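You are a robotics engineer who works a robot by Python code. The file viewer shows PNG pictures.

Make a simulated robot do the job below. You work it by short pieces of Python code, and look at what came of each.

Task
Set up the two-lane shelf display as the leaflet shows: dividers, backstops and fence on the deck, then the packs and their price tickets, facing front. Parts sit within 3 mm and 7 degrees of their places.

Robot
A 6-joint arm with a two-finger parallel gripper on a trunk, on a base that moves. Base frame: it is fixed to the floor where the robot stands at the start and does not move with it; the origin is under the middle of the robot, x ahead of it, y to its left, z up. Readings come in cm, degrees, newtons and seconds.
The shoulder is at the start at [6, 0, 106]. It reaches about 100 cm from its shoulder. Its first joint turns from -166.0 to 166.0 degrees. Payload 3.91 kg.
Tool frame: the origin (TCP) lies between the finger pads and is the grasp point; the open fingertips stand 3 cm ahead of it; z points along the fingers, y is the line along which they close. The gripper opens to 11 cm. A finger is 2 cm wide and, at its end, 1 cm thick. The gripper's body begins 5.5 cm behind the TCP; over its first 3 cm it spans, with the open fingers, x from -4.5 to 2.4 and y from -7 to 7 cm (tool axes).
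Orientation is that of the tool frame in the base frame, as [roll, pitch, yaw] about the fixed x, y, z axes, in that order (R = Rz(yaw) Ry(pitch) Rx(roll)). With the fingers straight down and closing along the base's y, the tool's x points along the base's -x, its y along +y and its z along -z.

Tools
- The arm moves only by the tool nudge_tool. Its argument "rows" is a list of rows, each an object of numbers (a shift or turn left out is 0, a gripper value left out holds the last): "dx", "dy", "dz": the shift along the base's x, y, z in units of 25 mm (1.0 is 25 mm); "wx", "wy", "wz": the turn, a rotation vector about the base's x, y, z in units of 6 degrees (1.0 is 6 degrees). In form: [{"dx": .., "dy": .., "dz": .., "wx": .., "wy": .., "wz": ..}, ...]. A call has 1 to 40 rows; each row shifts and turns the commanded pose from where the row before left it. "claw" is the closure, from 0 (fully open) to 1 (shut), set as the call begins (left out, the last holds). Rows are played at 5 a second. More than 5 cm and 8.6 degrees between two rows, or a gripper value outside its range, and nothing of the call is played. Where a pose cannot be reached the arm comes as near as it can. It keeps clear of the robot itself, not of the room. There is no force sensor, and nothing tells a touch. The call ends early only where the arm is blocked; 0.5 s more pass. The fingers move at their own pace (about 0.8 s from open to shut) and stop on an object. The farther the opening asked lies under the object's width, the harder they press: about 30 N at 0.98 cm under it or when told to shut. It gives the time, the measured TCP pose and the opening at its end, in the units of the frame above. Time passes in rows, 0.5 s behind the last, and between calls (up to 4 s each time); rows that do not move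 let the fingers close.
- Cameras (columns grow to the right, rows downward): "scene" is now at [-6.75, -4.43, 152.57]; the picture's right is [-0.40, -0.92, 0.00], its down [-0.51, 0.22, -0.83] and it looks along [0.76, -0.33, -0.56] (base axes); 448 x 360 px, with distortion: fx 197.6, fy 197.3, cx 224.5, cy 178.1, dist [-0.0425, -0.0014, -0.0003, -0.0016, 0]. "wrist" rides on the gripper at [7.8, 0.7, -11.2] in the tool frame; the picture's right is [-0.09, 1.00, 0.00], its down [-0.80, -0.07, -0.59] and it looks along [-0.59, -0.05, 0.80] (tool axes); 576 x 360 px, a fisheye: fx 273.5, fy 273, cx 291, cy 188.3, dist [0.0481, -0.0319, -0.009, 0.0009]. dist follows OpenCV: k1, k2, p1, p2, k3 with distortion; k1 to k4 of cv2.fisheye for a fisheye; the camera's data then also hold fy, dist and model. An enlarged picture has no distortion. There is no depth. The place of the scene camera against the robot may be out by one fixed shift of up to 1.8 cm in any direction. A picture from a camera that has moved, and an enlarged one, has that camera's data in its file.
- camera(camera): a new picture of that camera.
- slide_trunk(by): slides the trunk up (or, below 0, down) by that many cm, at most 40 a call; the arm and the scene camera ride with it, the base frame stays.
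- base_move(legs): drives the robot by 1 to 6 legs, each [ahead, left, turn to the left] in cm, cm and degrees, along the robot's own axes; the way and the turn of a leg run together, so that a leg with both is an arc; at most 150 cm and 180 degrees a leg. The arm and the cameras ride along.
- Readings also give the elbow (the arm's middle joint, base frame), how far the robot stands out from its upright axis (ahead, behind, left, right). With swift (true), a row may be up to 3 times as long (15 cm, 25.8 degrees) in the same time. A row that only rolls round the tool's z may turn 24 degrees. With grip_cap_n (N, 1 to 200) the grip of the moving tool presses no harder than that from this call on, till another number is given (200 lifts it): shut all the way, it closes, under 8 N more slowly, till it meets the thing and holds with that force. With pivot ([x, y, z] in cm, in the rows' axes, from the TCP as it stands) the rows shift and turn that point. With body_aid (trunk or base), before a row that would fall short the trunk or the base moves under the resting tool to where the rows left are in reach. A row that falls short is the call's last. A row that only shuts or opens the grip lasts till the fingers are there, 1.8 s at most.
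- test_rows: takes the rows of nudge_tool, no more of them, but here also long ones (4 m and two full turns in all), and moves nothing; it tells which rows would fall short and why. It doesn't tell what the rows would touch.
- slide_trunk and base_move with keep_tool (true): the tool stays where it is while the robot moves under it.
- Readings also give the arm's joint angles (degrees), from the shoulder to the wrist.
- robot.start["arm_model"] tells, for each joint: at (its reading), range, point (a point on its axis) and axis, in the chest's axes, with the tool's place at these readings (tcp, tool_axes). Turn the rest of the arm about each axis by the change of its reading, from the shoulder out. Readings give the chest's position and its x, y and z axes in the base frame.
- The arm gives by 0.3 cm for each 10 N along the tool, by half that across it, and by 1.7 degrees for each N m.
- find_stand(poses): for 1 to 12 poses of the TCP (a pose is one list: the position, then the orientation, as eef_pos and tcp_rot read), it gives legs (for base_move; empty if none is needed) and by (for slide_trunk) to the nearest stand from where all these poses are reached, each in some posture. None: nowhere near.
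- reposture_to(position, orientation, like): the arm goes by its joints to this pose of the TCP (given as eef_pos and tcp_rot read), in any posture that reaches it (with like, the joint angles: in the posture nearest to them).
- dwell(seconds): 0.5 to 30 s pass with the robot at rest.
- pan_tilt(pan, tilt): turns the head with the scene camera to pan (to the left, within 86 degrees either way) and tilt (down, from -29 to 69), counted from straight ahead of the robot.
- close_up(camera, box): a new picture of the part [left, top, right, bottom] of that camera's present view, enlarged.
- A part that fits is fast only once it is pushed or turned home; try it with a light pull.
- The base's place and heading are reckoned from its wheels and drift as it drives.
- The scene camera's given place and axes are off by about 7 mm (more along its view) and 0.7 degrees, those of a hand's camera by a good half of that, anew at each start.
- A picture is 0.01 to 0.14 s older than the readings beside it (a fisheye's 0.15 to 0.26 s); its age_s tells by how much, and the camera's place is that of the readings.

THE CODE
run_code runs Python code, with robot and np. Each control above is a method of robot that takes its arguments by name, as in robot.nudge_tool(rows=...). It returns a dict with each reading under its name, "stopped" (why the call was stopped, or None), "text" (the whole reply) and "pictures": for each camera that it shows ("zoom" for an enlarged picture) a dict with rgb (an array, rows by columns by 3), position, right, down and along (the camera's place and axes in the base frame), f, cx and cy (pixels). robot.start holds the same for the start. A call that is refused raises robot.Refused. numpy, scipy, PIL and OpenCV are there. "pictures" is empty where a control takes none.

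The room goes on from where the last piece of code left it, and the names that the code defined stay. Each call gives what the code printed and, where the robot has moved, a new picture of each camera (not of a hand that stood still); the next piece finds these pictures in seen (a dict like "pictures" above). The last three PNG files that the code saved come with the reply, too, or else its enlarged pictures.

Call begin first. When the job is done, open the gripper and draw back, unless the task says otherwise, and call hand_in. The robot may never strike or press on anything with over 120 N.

Request:
begin()

```text
The code runs in /workdir/runs/start0.
clock: 0.0
eef_pos: [50.65, -11.14, 113.59]
tcp_rot: [-180.0, 0.0, 180.0]
grip_width: 10.99
joint angles: [5.9, 22.4, 0.0, 81.6, 0.0, 76.0, -5.9]
elbow: [17.68, -1.29, 147.4]
trunk travel left (down, up): [-47.5, 6.5]
robot x, y, heading: [-0.02, 0.22, -0.2]
stands out: [55.3, 28.0, 28.0, 28.0]
chest position: [0.1, 0.06, 106.05]
chest axes: [[1.0, 0.0, -0.0008], [0.0, 1.0, 0.0002], [0.0008, -0.0002, 1.0]]
head pan, tilt: [-23.5, 34.0]
at 0 s; pictures: scene, wrist
```

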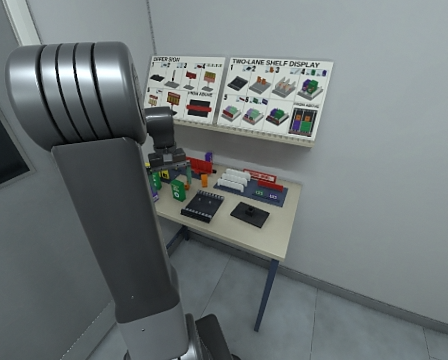

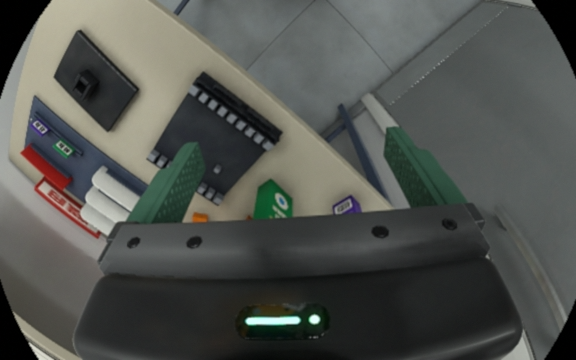

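```python
import numpy as np, cv2
from PIL import Image
print({k:v for k,v in robot.start.items() if k not in ('pictures','text')})
def save(rgb,name): Image.fromarray(np.asarray(rgb).astype(np.uint8)).save(name)
r=robot.close_up(camera='scene',box=[215,50,335,145]); print(r['text']); z=r['pictures']['zoom']; print(z['rgb'].shape, {k:v for k,v in z.items() if k!='rgb'})
save(z['rgb'],'a.png')
r=robot.close_up(camera='scene',box=[140,140,300,250]); save(r['pictures']['zoom']['rgb'],'b.png')
```

```text
{'stopped': None, 'clock': 0.0, 'eef_pos': [50.65, -11.14, 113.59], 'tcp_rot': [-180.0, 0.0, 180.0], 'grip_width': 10.99, 'joint angles': [5.9, 22.4, 0.0, 81.6, 0.0, 76.0, -5.9], 'elbow': [17.68, -1.29, 147.4], 'trunk travel left (down, up)': [-47.5, 6.5], 'robot x, y, heading': [-0.02, 0.22, -0.2], 'stands out': [55.3, 28.0, 28.0, 28.0], 'chest position': [0.1, 0.06, 106.05], 'chest axes': [[1.0, 0.0, -0.0008], [0.0, 1.0, 0.0002], [0.0008, -0.0002, 1.0]], 'head pan, tilt': [-23.5, 34.0], 'arm_model': {'at': [5.94, 22.36, 0.0, 81.62, 0.0, 76.02, -5.94], 'range': [[-164.0, 164.0], [-84.0, 118.0], [0.0, 0.0], [2.0, 152.0], [-164.0, 164.0], [-115.0, 115.0], [-172.0, 172.0]], 'point': [[5.93, 0.02, -17.98], [5.91, 0.03, 0.02], [10.78, -0.48, 11.95], [17.55, -1.18, 41.7], [27.47, -2.21, 34.07], [50.43, -11.15, 28.18], [50.44, -11.15, 21.18]], 'axis': [[0.0008, -0.0002, -1.0], [0.1035, 0.9946, -0.0002], [0.0, 0.0, 0.0], [0.1035, 0.9946, -0.0002], [0.9654, -0.1005, -0.2408], [0.1035, 0.9946, -0.0002], [0.0008, -0.0003, -1.0]], 'slides': [False, False, False, False, False, False, False], 'tcp': [50.45, -11.15, 7.68], 'tool_axes': [[-1.0, -0.0001, -0.0008], [0.0, 1.0, -0.0003], [0.0008, -0.0003, -1.0]]}}
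3.59 times; it has an f, cx and cy of its own
(358, 448, 3) {'position': array([ -6.75,  -4.43, 152.57]), 'right': array([-3.984e-01, -9.172e-01,  1.000e-04]), 'down': array([-0.5133,  0.2228, -0.8288]), 'along': array([ 0.7602, -0.3303, -0.5595]), 'f': 709.4, 'cx': 34.9, 'cy': 477.5, 'age_s': 0.038}
at 0 s; pictures: a.png, b.png
```

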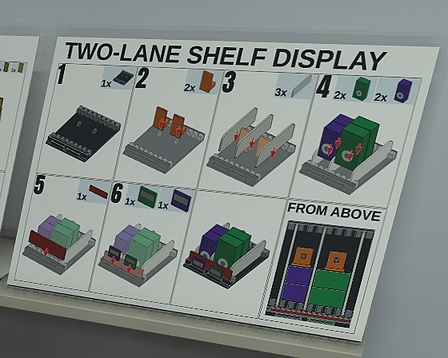

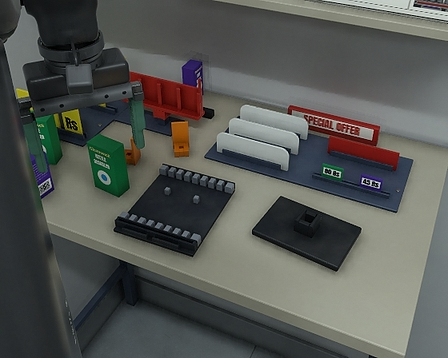

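```python
def zoom(cam,box,name=None,scale=2):
    r=robot.close_up(camera=cam,box=box); z=r['pictures']['zoom']
    if name:
        im=Image.fromarray(z['rgb']); im=im.resize((im.width*scale,im.height*scale),Image.LANCZOS); im.save(name)
    return z
zoom('scene',[222,60,282,108],'a.png')
zoom('scene',[268,60,328,108],'b.png')
zoom('scene',[272,98,322,138],'c.png')
```

```text
at 0 s; pictures: a.png, b.png, c.png
```

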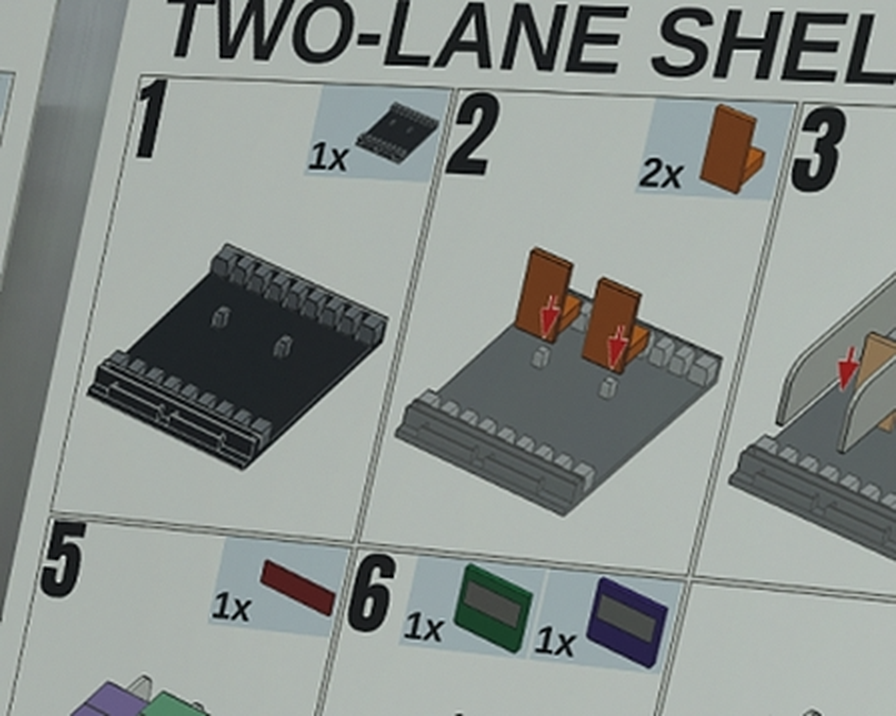

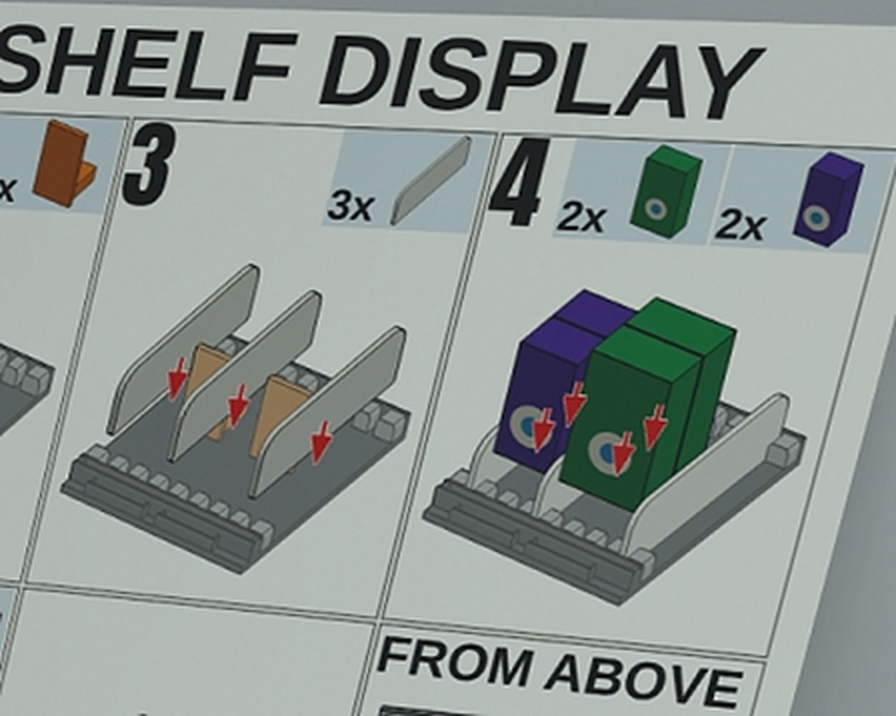

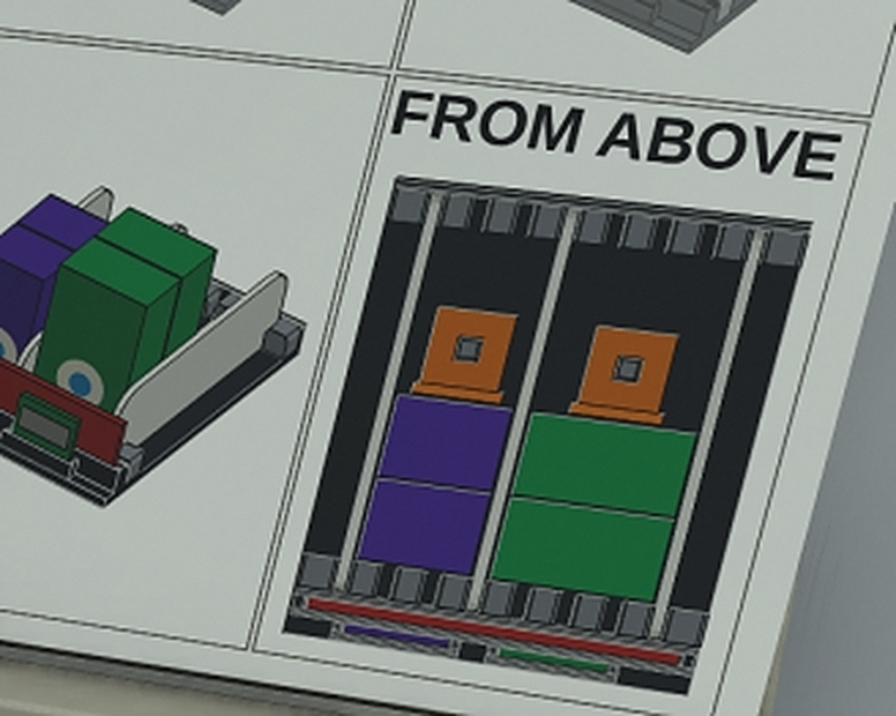

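```python
zoom('scene',[216,92,272,137],'a.png')
zoom('scene',[245,95,295,135],'b.png')
zoom('scene',[140,52,225,120],'c.png')
```

```text
at 0 s; pictures: a.png, b.png, c.png
```

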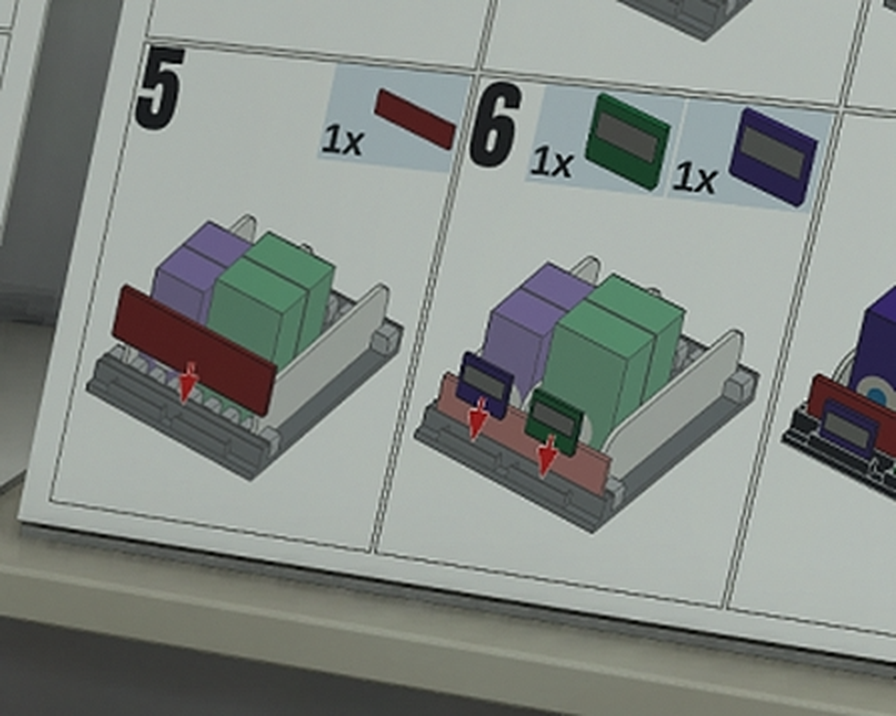

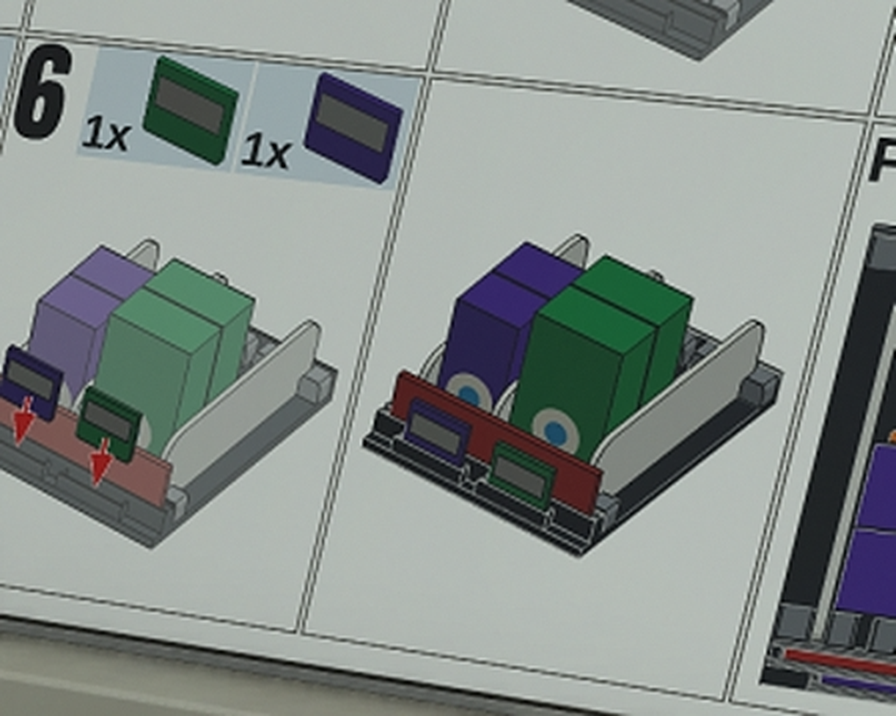

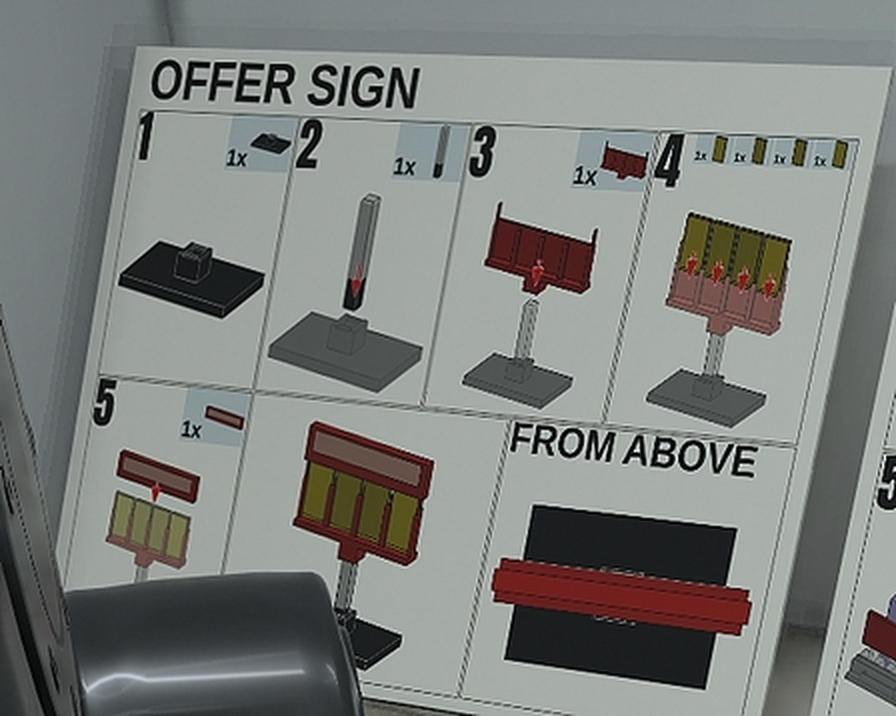

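```python
zs=zoom('scene',[175,180,235,228],'a.png')
zw=zoom('wrist',[130,60,300,215],'b.png')
print({k:v for k,v in zw.items() if k!='rgb'}, zw['rgb'].shape)
print({k:v for k,v in zs.items() if k!='rgb'})
print({k:v for k,v in robot.start['pictures']['wrist'].items() if k!='rgb'})
print({k:v for k,v in robot.start['pictures']['scene'].items() if k!='rgb'})
zoom('scene',[212,155,292,215],'c.png')
```

```text
{'position': array([ 42.87, -10.48, 124.6 ]), 'right': array([ 8.770e-02,  9.961e-01, -4.000e-04]), 'down': array([ 0.8009, -0.0702,  0.5947]), 'along': array([ 0.5923, -0.0524, -0.804 ]), 'f': 766.4, 'cx': 548.9, 'cy': 464.9, 'age_s': 0.23} (576, 576, 3)
{'position': array([ -6.75,  -4.43, 152.57]), 'right': array([-3.984e-01, -9.172e-01,  1.000e-04]), 'down': array([-0.5133,  0.2228, -0.8288]), 'along': array([ 0.7602, -0.3303, -0.5595]), 'f': 1466.3, 'cx': 369.3, 'cy': -14.2, 'age_s': 0.038}
{'position': array([ 42.87, -10.48, 124.6 ]), 'right': array([ 8.770e-02,  9.961e-01, -4.000e-04]), 'down': array([ 0.8009, -0.0702,  0.5947]), 'along': array([ 0.5923, -0.0524, -0.804 ]), 'f': 273.5, 'cx': 291.0, 'cy': 188.3, 'fy': 273.0, 'dist': array([ 0.0481, -0.0319, -0.009 ,  0.0009]), 'model': 'fisheye', 'age_s': 0.23}
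{'position': array([ -6.75,  -4.43, 152.57]), 'right': array([-3.984e-01, -9.172e-01,  1.000e-04]), 'down': array([-0.5133,  0.2228, -0.8288]), 'along': array([ 0.7602, -0.3303, -0.5595]), 'f': 197.6, 'cx': 224.5, 'cy': 178.1, 'fy': 197.3, 'dist': array([-0.0425, -0.0014, -0.0003, -0.0016,  0.    ]), 'model': 'radial', 'age_s': 0.038}
at 0 s; pictures: a.png, b.png, c.png
```

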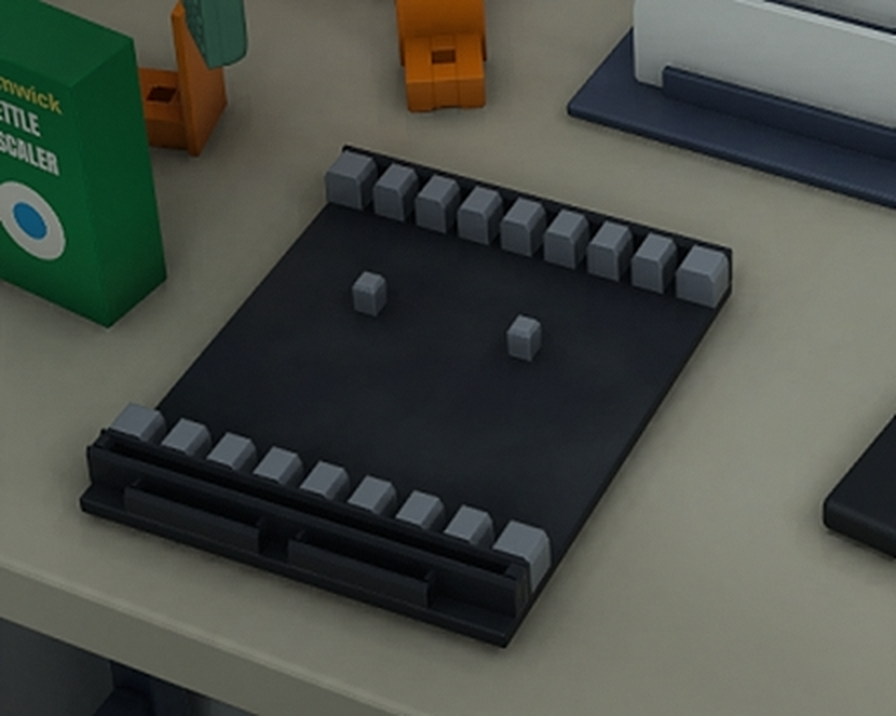

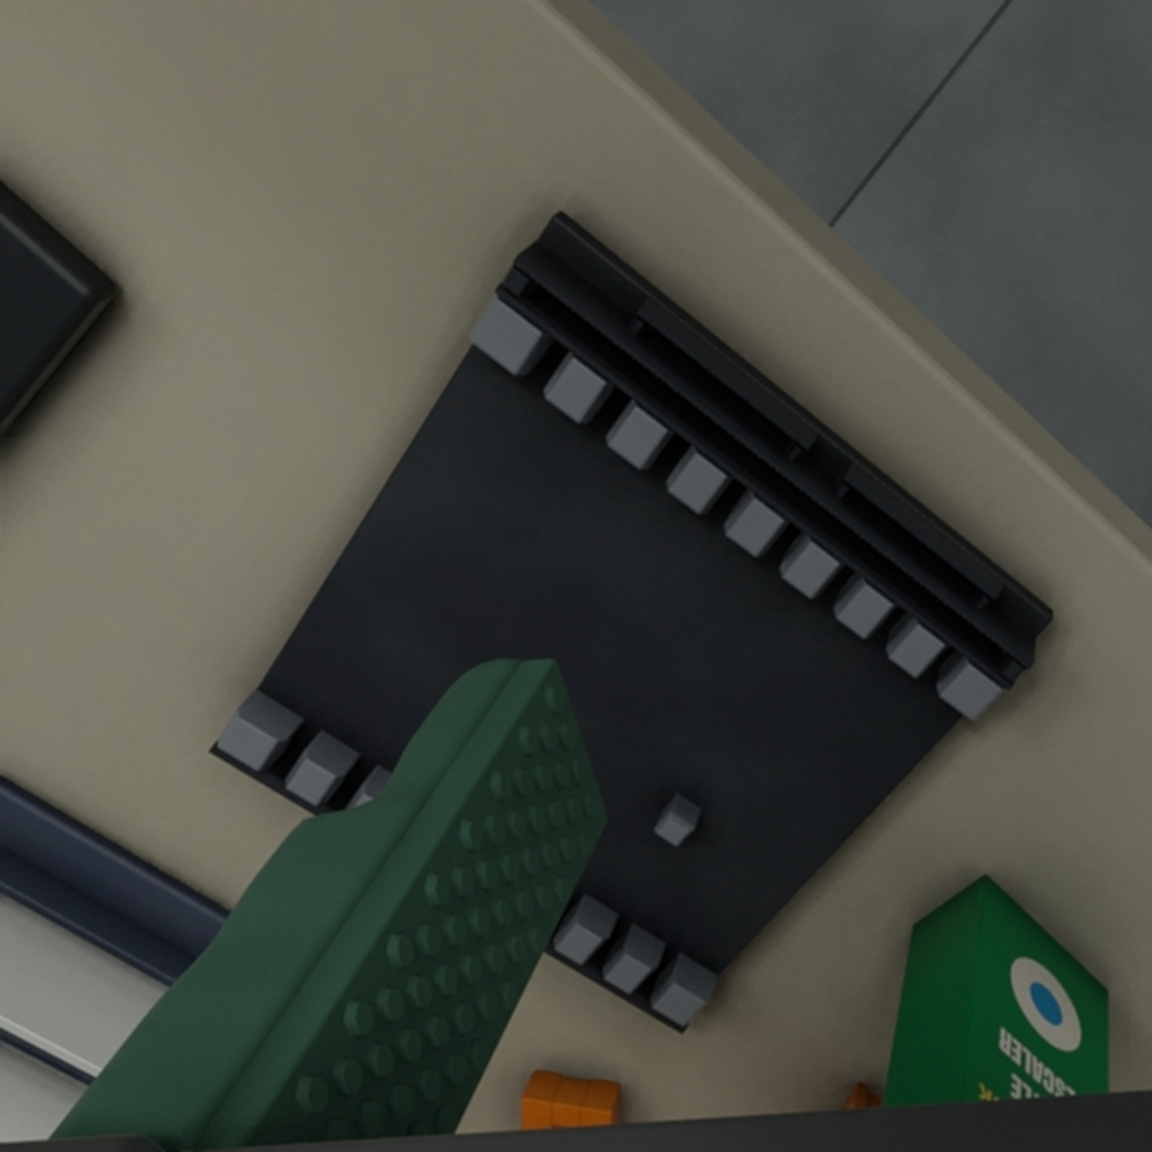

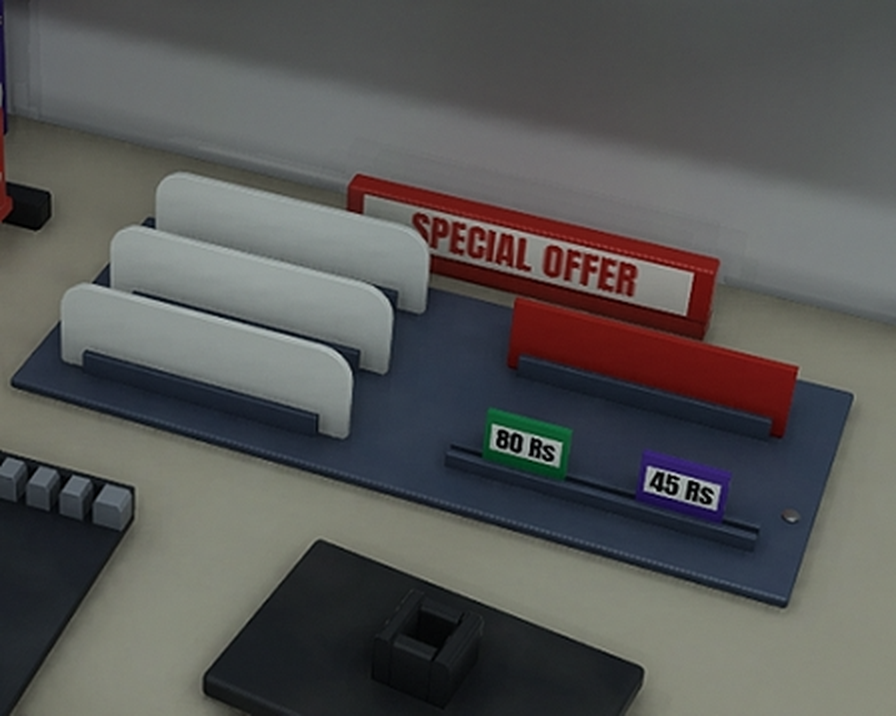

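```python
from scipy.spatial.transform import Rotation as Rot
np.set_printoptions(precision=2,suppress=True,linewidth=160)
def ray(p,u,v):
    if p.get('model')=='fisheye':
        K=np.array([[p['f'],0,p['cx']],[0,p['fy'],p['cy']],[0,0,1.]])
        x,y=cv2.fisheye.undistortPoints(np.array([[[u,v]]],float),K,np.array(p['dist'],float))[0,0]
    elif p.get('model')=='radial':
        K=np.array([[p['f'],0,p['cx']],[0,p['fy'],p['cy']],[0,0,1.]])
        x,y=cv2.undistortPoints(np.array([[[u,v]]],float),K,np.array(p['dist'],float))[0,0]
    else:
        x,y=(u-p['cx'])/p['f'],(v-p['cy'])/p['f']
    d=x*np.array(p['right'])+y*np.array(p['down'])+np.array(p['along'])
    return np.array(p['position'],float),d/np.linalg.norm(d)
def proj(p,P):
    P=np.atleast_2d(np.array(P,float))-np.array(p['position'])
    c=np.stack([P@np.array(p['right']),P@np.array(p['down']),P@np.array(p['along'])],1)
    if p.get('model')=='fisheye':
        K=np.array([[p['f'],0,p['cx']],[0,p['fy'],p['cy']],[0,0,1.]])
        return cv2.fisheye.projectPoints(c[None],np.zeros(3),np.zeros(3),K,np.array(p['dist'],float))[0][0]
    if p.get('model')=='radial':
        K=np.array([[p['f'],0,p['cx']],[0,p['fy'],p['cy']],[0,0,1.]])
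        return cv2.projectPoints(c,np.zeros(3),np.zeros(3),K,np.array(p['dist'],float))[0][:,0]
    return np.stack([p['cx']+p['f']*c[:,0]/c[:,2],p['cy']+p['f']*c[:,1]/c[:,2]],1)
def tri(rays):
    A=np.zeros((3,3));b=np.zeros(3)
    for o,d in rays:
        M=np.eye(3)-np.outer(d,d);A+=M;b+=M@o
    P=np.linalg.solve(A,b)
    return P,[float(np.linalg.norm(np.cross(P-o,d))) for o,d in rays]
def onz(p,u,v,z):
    o,d=ray(p,u,v);return o+d*(z-o[2])/d[2]
for n,a,b in [('FL',(82,499),(1050,612)),('FR',(506,636),(560,213)),('pegL',(369,280),(680,825)),('BLtop',(345,148),(684,1030)),('BRtop',(730,250),(211,750)),('green',(108,326),(986,876))]:
    print(n,tri([ray(zs,a[0]/2,a[1]/2),ray(zw,b[0]/2,b[1]/2)]))
```

```text
FL (array([ 57.68, -12.27,  92.25]), [0.6142648659676021, 0.614264865967597])
FR (array([ 48.57, -21.57,  91.46]), [0.2016753813308982, 0.20167538133089605])
pegL (array([ 61.01, -21.66,  94.7 ]), [0.11098511886600759, 0.11098511886601024])
BLtop (array([ 66.  , -22.53,  96.01]), [0.11747006247957043, 0.11747006247955459])
BRtop (array([ 58.73, -32.51,  93.81]), [0.1356522525285896, 0.13565225252857674])
green (array([ 64.33, -14.63,  92.81]), [0.5728994104713279, 0.5728994104713317])
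at 0 s; pictures: none, as the robot has not moved
```

```python
S=robot.start['pictures']['scene']
for z in (88,90,92):
    print(z,[onz(S,u,v,z)[:2] for u,v in [(283,257),(301,184),(160,212),(215,160)]])
zoom('scene',[130,100,330,290],'a.png')
im=Image.fromarray(S['rgb']).resize((448*3,360*3),Image.LANCZOS); im.save('b.png')
```

```text
88 [array([ 24.48, -41.61]), array([ 58.34, -79.74]), array([66.96, -3.62]), array([103.63, -45.39])]
90 [array([ 23.51, -40.46]), array([ 56.32, -77.41]), array([64.68, -3.64]), array([100.21, -44.12])]
92 [array([ 22.54, -39.3 ]), array([ 54.3 , -75.07]), array([62.39, -3.67]), array([ 96.79, -42.85])]
at 0 s; pictures: a.png, b.png
```

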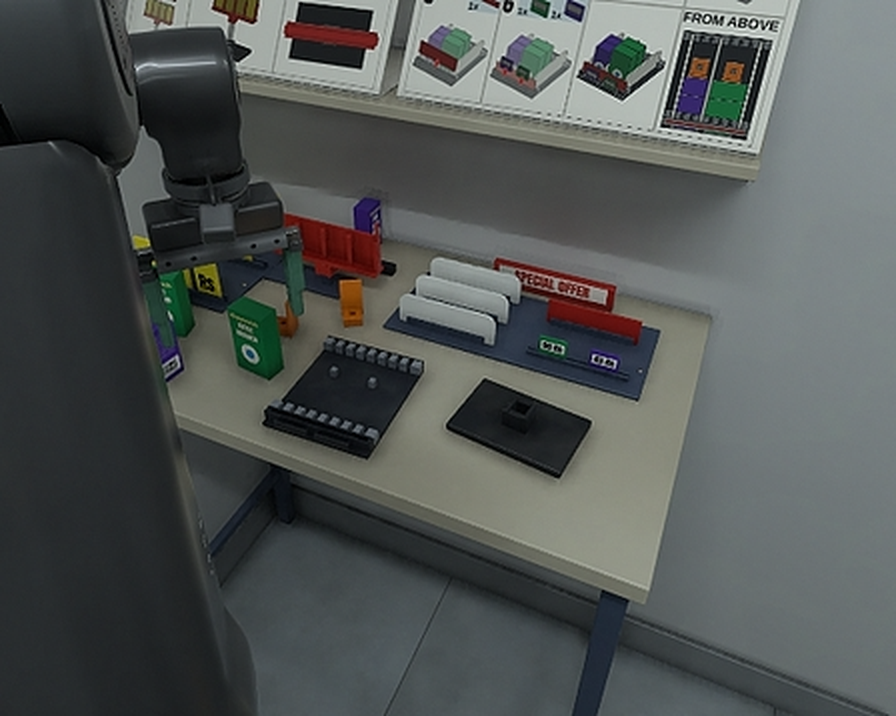

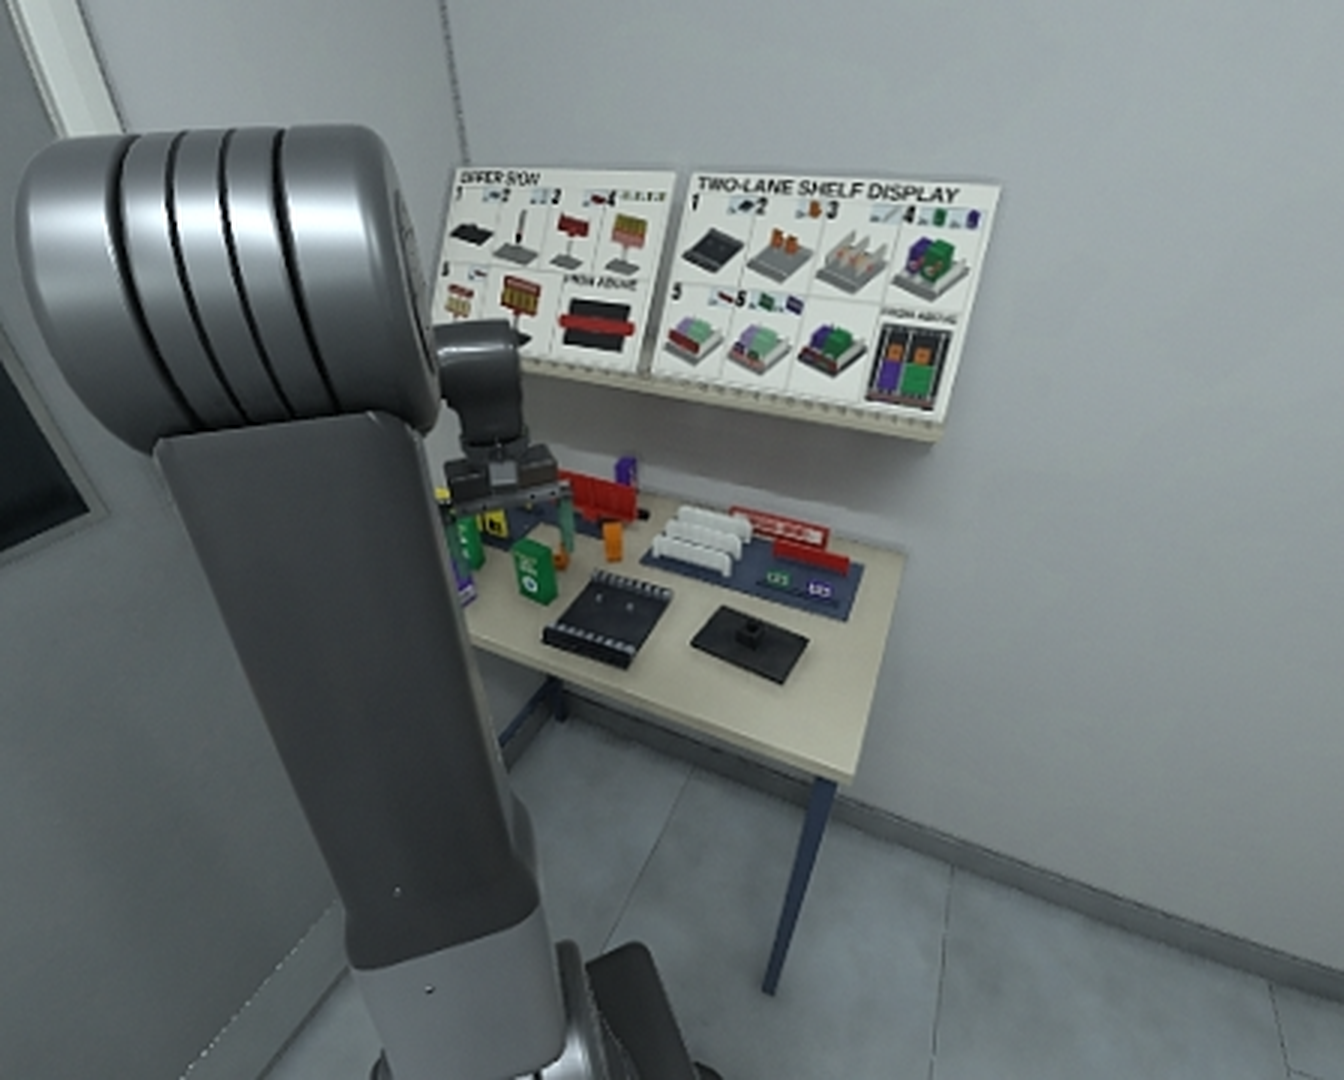

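```python
state={'last':robot.start}
def Rof(r): return Rot.from_euler('xyz',r['tcp_rot'],degrees=True).as_matrix()
def cur():
    r=state['last']; return np.array(r['eef_pos'],float),Rof(r)
def Rz(a): return Rot.from_euler('z',a,degrees=True).as_matrix()
def Ry(a): return Rot.from_euler('y',a,degrees=True).as_matrix()
def Rx(a): return Rot.from_euler('x',a,degrees=True).as_matrix()
R0=np.diag([-1.,1,-1])
def Rdown(yaw,pitch=0,roll=0):
    # yaw: heading of the camera's look; pitch>0: fingers lean to point ahead
    return Rz(yaw)@Ry(-pitch)@Rx(roll)@R0
def mkrows(p0,Ra,p1,Rb,step=4.0,astep=7.0):
    d=np.array(p1,float)-p0; w=Rot.from_matrix(Rb@Ra.T).as_rotvec(degrees=True)
    n=max(1,int(np.ceil(max(np.linalg.norm(d)/step,np.linalg.norm(w)/astep))))
    return [dict(dx=float(d[0]/n/2.5),dy=float(d[1]/n/2.5),dz=float(d[2]/n/2.5),wx=float(w[0]/n/6),wy=float(w[1]/n/6),wz=float(w[2]/n/6)) for i in range(n)]
def brief(r):
    print('t',r.get('clock'),'pos',r['eef_pos'],'rot',r['tcp_rot'],'grip',r['grip_width'],'J',r['joint angles'],'stopped',r['stopped'])
def nudge(rows,**kw):
    r=robot.nudge_tool(rows=rows,**kw); state['last']=r
    if r['stopped']: print('STOPPED',r['text'])
    return r
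p,R=cur()
rows=mkrows(p,R,[30,-32,122],Rdown(-30))
print(robot.test_rows(rows=rows)['text'])
r=nudge(rows); print(r['text']); print(r.keys())
```

```text
every row is in reach
clock: 2.7
eef_pos: [30.0, -31.99, 121.9]
tcp_rot: [179.9, 0.1, 150.0]
grip_width: 10.99
joint angles: [43.7, 11.5, 0.0, 81.1, 0.1, 87.3, -13.9]
elbow: [8.41, -2.73, 149.47]
joints allow a turn about the tool's z of: [180.0, -150.0]
trunk travel left (down, up): [-47.5, 6.5]
robot x, y, heading: [-0.02, 0.22, -0.2]
stands out: [39.2, 28.0, 28.0, 38.7]
chest position: [0.02, -0.04, 105.99]
chest axes: [[1.0, 0.0, -0.0002], [0.0, 1.0, 0.0008], [0.0002, -0.0008, 1.0]]
head pan, tilt: [-23.5, 34.0]
dict_keys(['stopped', 'text', 'clock', 'eef_pos', 'tcp_rot', 'grip_width', 'joint angles', 'elbow', "joints allow a turn about the tool's z of", 'trunk travel left (down, up)', 'robot x, y, heading', 'stands out', 'chest position', 'chest axes', 'head pan, tilt', 'pictures'])
at 3 s; pictures: scene, wrist
```

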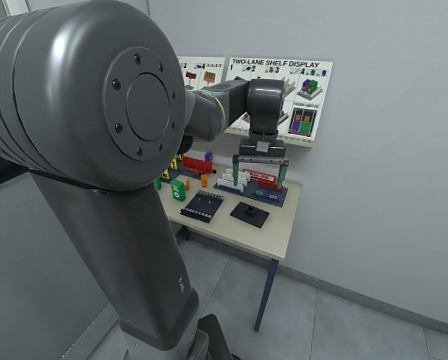

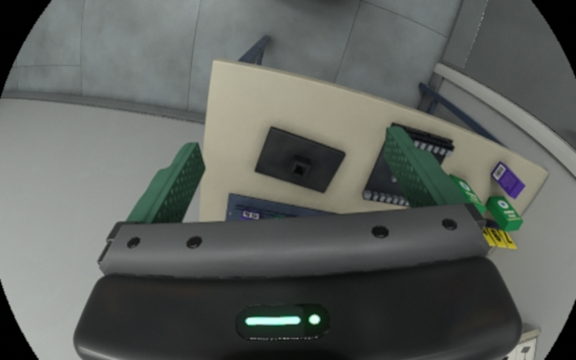

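```python
W=seen['wrist']
print([onz(W,u,v,90) for u,v in [(213,61),(548,172)]])
TH=-48.0
def T2B(u,v,z): return Rz(TH)@np.array([u,v,z],float)
def B2T(P): return Rz(-TH)@np.array(P,float)
print([B2T(onz(W,u,v,90)) for u,v in [(213,61),(548,172)]])
def goto(p1,R1=None,step=4.0,astep=7.0,claw=None,test=True,quiet=False,**kw):
    p,R=cur()
    if R1 is None: R1=R
    rows=mkrows(p,R,p1,R1,step,astep)
    if test:
        t=robot.test_rows(rows=rows[:40])['text']
        if 'every row is in reach' not in t:
            print(t); raise RuntimeError('not in reach')
    if claw is not None: kw['claw']=claw
    for i in range(0,len(rows),40):
        r=nudge(rows[i:i+40],**kw)
        if r['stopped']: break
    if not quiet: brief(r)
    return r
r=goto(T2B(47,40,120),Rdown(-48,25))
```

```text
[array([ 22.65, -41.66,  90.  ]), array([84.49, 12.96, 90.  ])]
[array([ 46.11, -11.04,  90.  ]), array([46.9 , 71.46, 90.  ])]
t 5.9 pos [61.0, -8.27, 120.09] rot [-179.9, 25.0, 132.0] grip 10.99 J [-5.0, 25.1, 0.0, 74.2, -21.5, 66.6, 59.2] stopped None
at 6 s; pictures: scene, wrist
```

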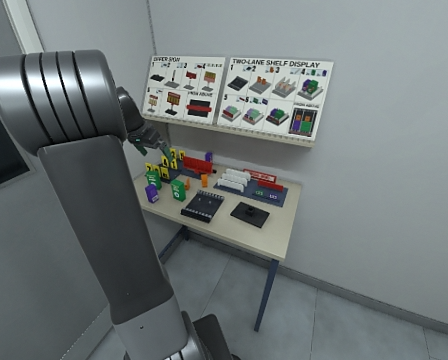

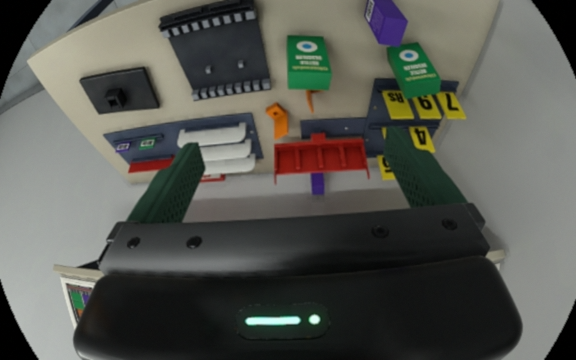

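```python
W1=seen['wrist']; S1=seen['scene']
def zoomw(box,name,scale=2,flip=True):
    z=robot.close_up(camera='wrist',box=box)['pictures']['zoom']
    im=Image.fromarray(z['rgb']); im=im.resize((int(im.width*scale),int(im.height*scale)),Image.LANCZOS)
    if flip: im=im.rotate(180)
    im.save(name); return z
z1=zoom('scene',[138,142,222,210],'a.png')
z2=zoomw([250,0,470,205],'b.png')
z3=zoom('scene',[190,142,230,174],'c.png')
```

```text
at 6 s; pictures: a.png, b.png, c.png
```

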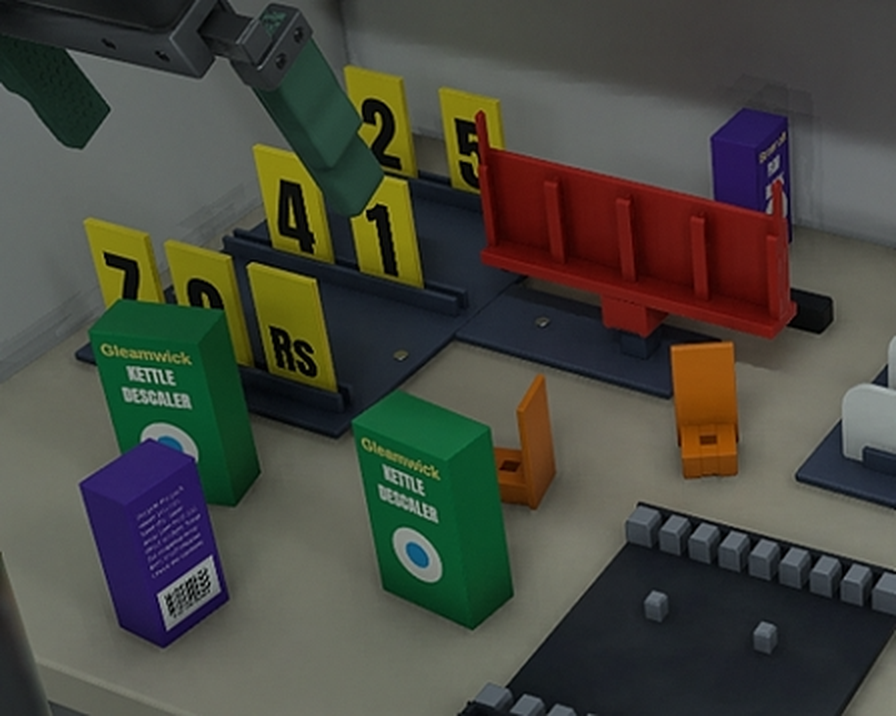

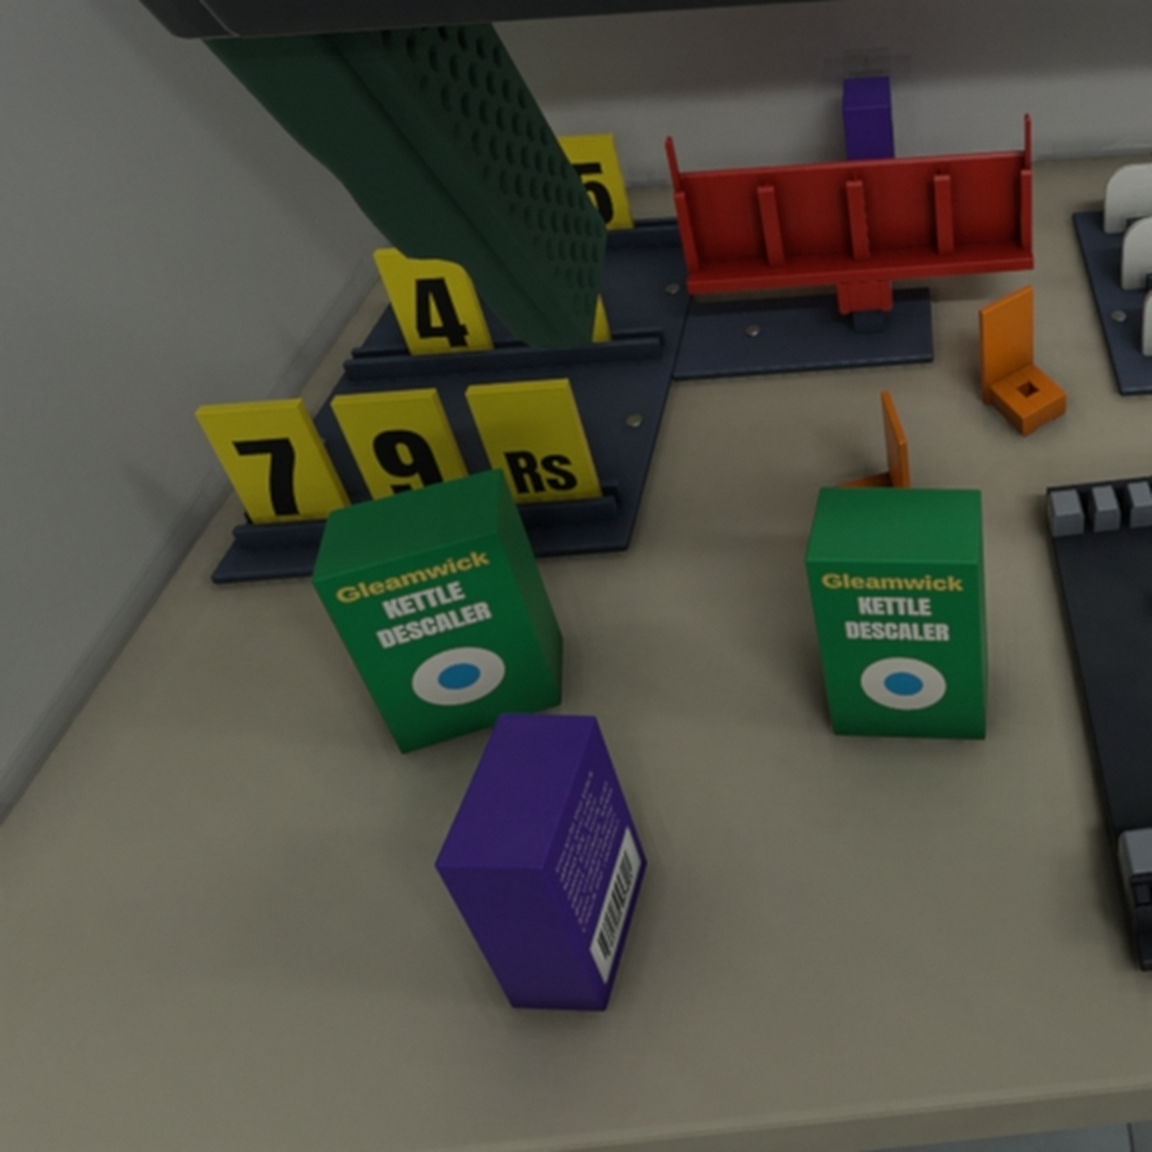

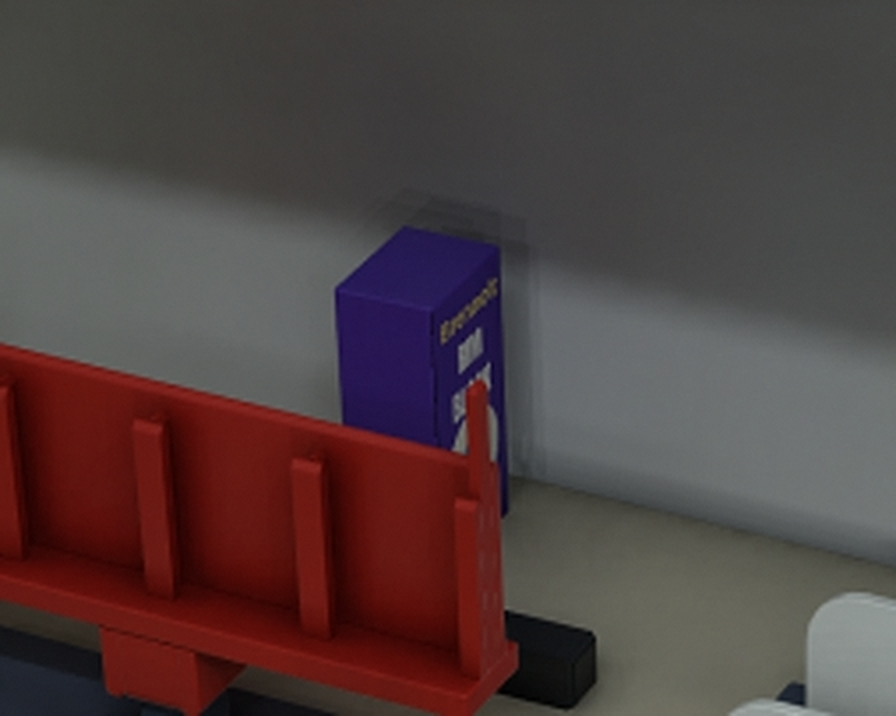

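```python
z4=zoom('scene',[290,128,330,160],'a.png')
z5=zoomw([40,245,110,315],'b.png',flip=False)
def f2(z,u,v,flip=False):
    h,w=z['rgb'].shape[:2]
    if flip: u,v=2*w-1-u,2*h-1-v
    return ray(z,(u+.5)/2-.5,(v+.5)/2-.5)
for n,a,b in [('purple far top FL',f2(z3,336,290),f2(z2,844,108,True)),('purple far top BR',f2(z3,499,248),f2(z2,889,78,True)),
  ('green1 botR',f2(z1,472,628),f2(z2,985,738,True)),('green1 topFL',f2(z1,352,422),f2(z2,807,558,True)),('green1 topFR',f2(z1,446,455),f2(z2,981,563,True)),
  ('purple bot',f2(z1,165,648),f2(z2,605,1009,True)),('purple top',f2(z1,120,506),f2(z2,542,869,True)),
  ('red prong R',f2(z1,778,182),f2(z2,1027,117,True)),('red prong L',f2(z1,481,113),f2(z2,668,139,True)),('bs2 top',f2(z1,734,342),f2(z2,1031,287,True))]:
    P,e=tri([a,b]); print(n,B2T(P),np.array(e))
```

```text
purple far top FL [86.4  44.46 99.47] [0.6 0.6]
purple far top BR [90.64 41.94 99.12] [0.72 0.72]
green1 botR [55.14 39.68 91.22] [0.15 0.15]
green1 topFL [ 55.12  44.51 101.16] [0.09 0.09]
green1 topFR [ 54.74  39.49 101.  ] [0.08 0.08]
purple bot [48.53 51.05 91.34] [0.5 0.5]
purple top [47.88 50.6  99.98] [0.56 0.56]
red prong R [ 77.06  35.29 103.41] [0.6 0.6]
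red prong L [ 75.47  51.46 104.53] [0.61 0.61]
bs2 top [72.52 35.7  96.82] [0.44 0.44]
at 6 s; pictures: a.png, b.png
```

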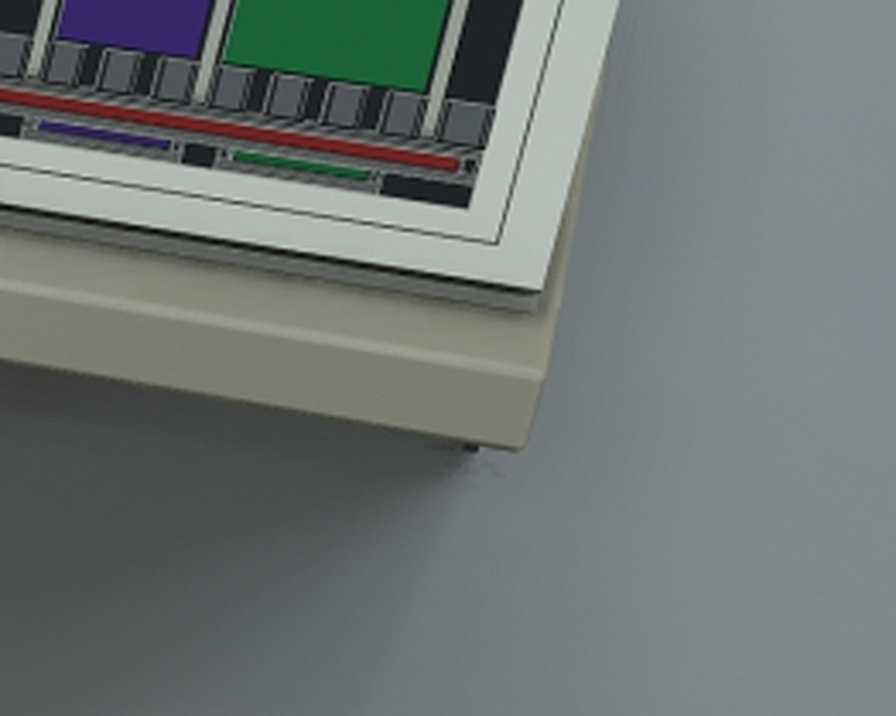

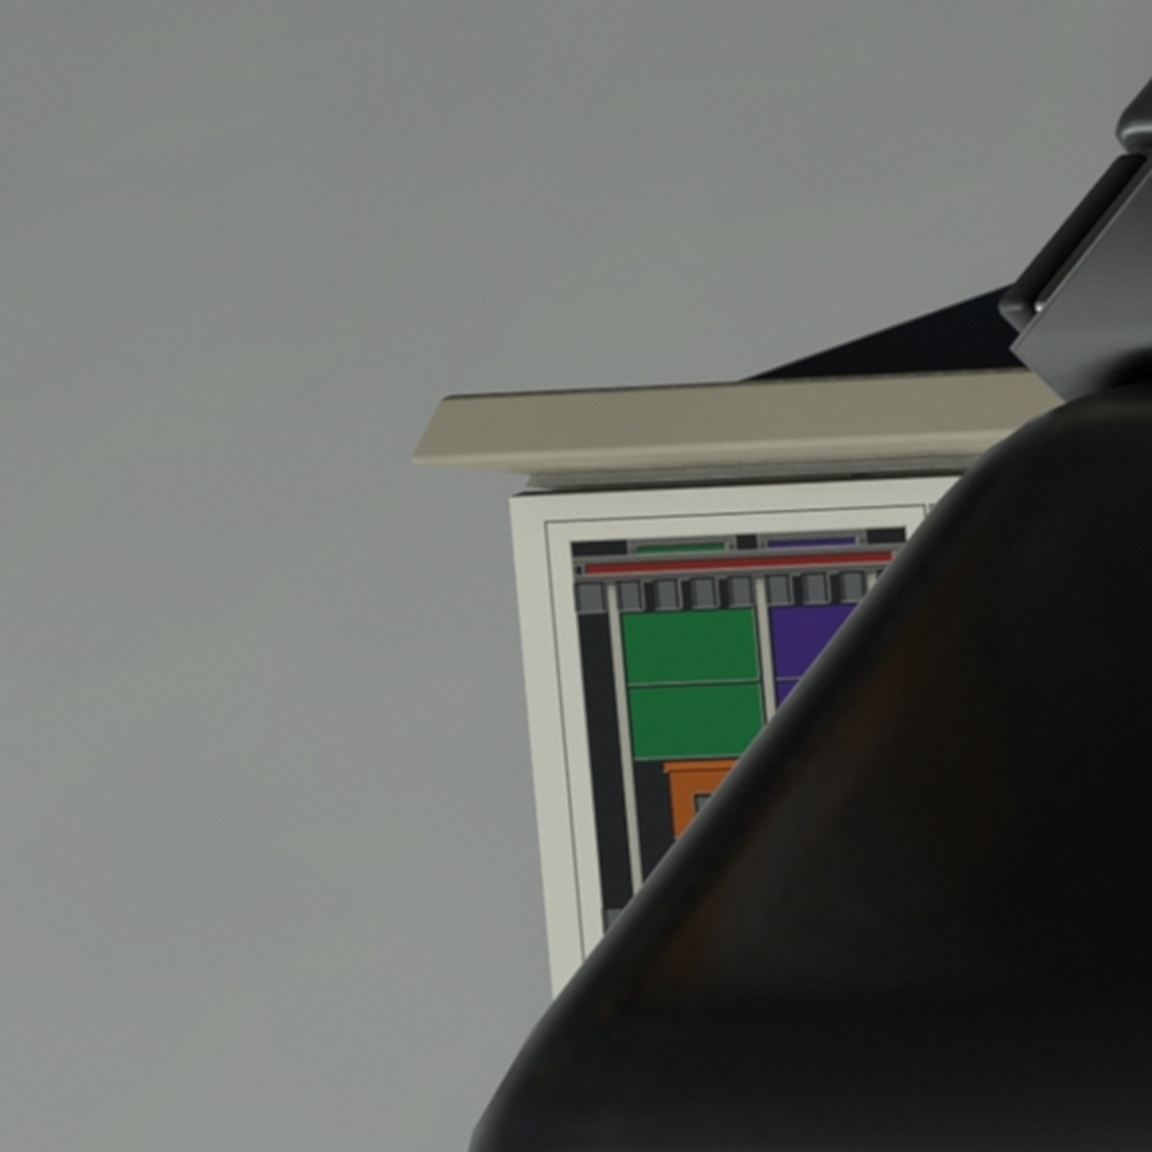

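```python
for n,a,b in [('shelf bottom',f2(z4,526,450),f2(z5,445,396)),('shelf top',f2(z4,543,374),f2(z5,413,462)),('leaflet',f2(z4,544,290),f2(z5,510,497))]:
    P,e=tri([a,b]); print(n,B2T(P),np.array(e))
print(B2T(W1['position']))
```

```text
shelf bottom [ 74.28 -10.74 119.89] [0.72 0.72]
shelf top [ 74.25 -10.68 121.34] [0.7 0.7]
leaflet [ 76.4  -10.41 121.97] [0.73 0.73]
[ 35.15  40.5  126.79]
at 6 s; pictures: none, as the robot has not moved
```

```python
r=goto(T2B(38,12,120),Rdown(-48,10))
d=T2B(11,21,0)
r=robot.base_move(legs=[[float(d[0]),float(d[1]),0]]); state['last']=r; print(r['text'])
```

```text
t 8.5 pos [34.43, -20.23, 120.07] rot [179.9, 10.1, 132.1] grip 10.99 J [21.9, 0.6, 0.0, 96.4, -4.6, 73.9, 26.9] stopped None
clock: 10.6
eef_pos: [57.43, -14.16, 120.05]
tcp_rot: [180.0, 9.8, 132.2]
grip_width: 10.99
joint angles: [22.1, 0.8, 0.0, 96.1, -4.4, 74.3, 26.6]
elbow: [24.71, 7.71, 149.12]
trunk travel left (down, up): [-47.5, 6.5]
robot x, y, heading: [22.77, 5.97, 0.1]
stands out: [40.4, 28.0, 28.0, 28.0]
chest position: [22.88, 5.92, 106.07]
chest axes: [[1.0, 0.0018, -0.0002], [-0.0018, 1.0, 0.0003], [0.0002, -0.0003, 1.0]]
head pan, tilt: [-23.5, 34.0]
at 11 s; pictures: scene, wrist
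```

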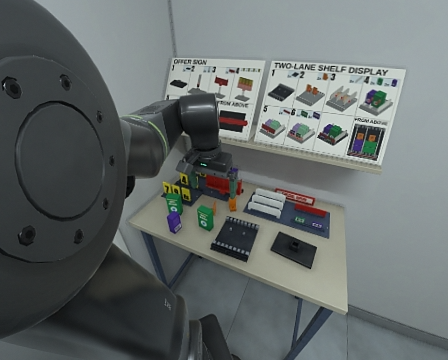

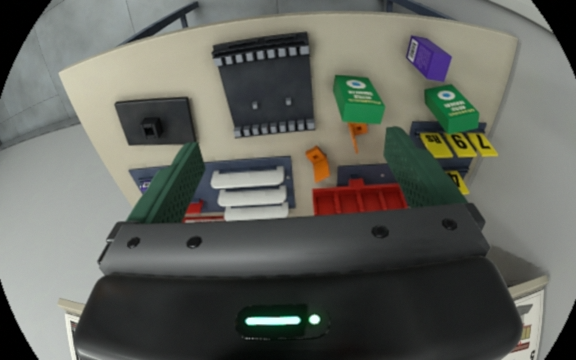

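```python
r=robot.slide_trunk(by=-14,keep_tool=True); state['last']=r; brief(r); print(r['elbow'],r['chest position'])
views=[]
def look(P,size,name=None,scale=2,flip=True,cam='wrist',pic=None,tag=None):
    if pic is None: pic=robot.camera(camera=cam)['pictures'][cam]
    c=proj(pic,P)[0]; h,w=pic['rgb'].shape[:2]
    sx=size; sy=size if cam=='wrist' else size*0.8
    l=min(max(0,c[0]-sx/2),w-sx); t=min(max(0,c[1]-sy/2),h-sy)
    z=robot.close_up(camera=cam,box=[int(round(l)),int(round(t)),int(round(l+sx)),int(round(t+sy))])['pictures']['zoom']
    z=dict(z); z['tcp'],z['R']=cur(); z['cam']=cam; z['tag']=tag; z['grip']=state['last']['grip_width']; z['id']=len(views); views.append(z)
    if name:
        im=Image.fromarray(z['rgb']); im=im.resize((int(im.width*scale),int(im.height*scale)),Image.LANCZOS)
        if flip and cam=='wrist': im=im.rotate(180)
        im.save(name)
    return z
r=goto(T2B(56,28,108),Rdown(-48,-12))
z=look(T2B(56,28,91),190,'a.png'); print(z['id'],z['f'],z['rgb'].shape)
```

```text
t 13.2 pos [57.36, -14.33, 120.12] rot [179.9, 9.8, 132.2] grip 10.99 J [22.2, -0.1, 0.0, 74.4, -4.2, 96.7, 24.9] stopped None
[24.42, 7.72, 134.94] [22.84, 5.81, 91.94]
t 15.0 pos [58.25, -22.89, 107.97] rot [179.8, -12.3, 132.2] grip 10.99 J [36.6, 18.6, 0.0, 73.1, 2.6, 100.2, 11.4] stopped None
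0 707.9 (576, 576, 3)
at 15 s; pictures: scene, wrist, a.png
```

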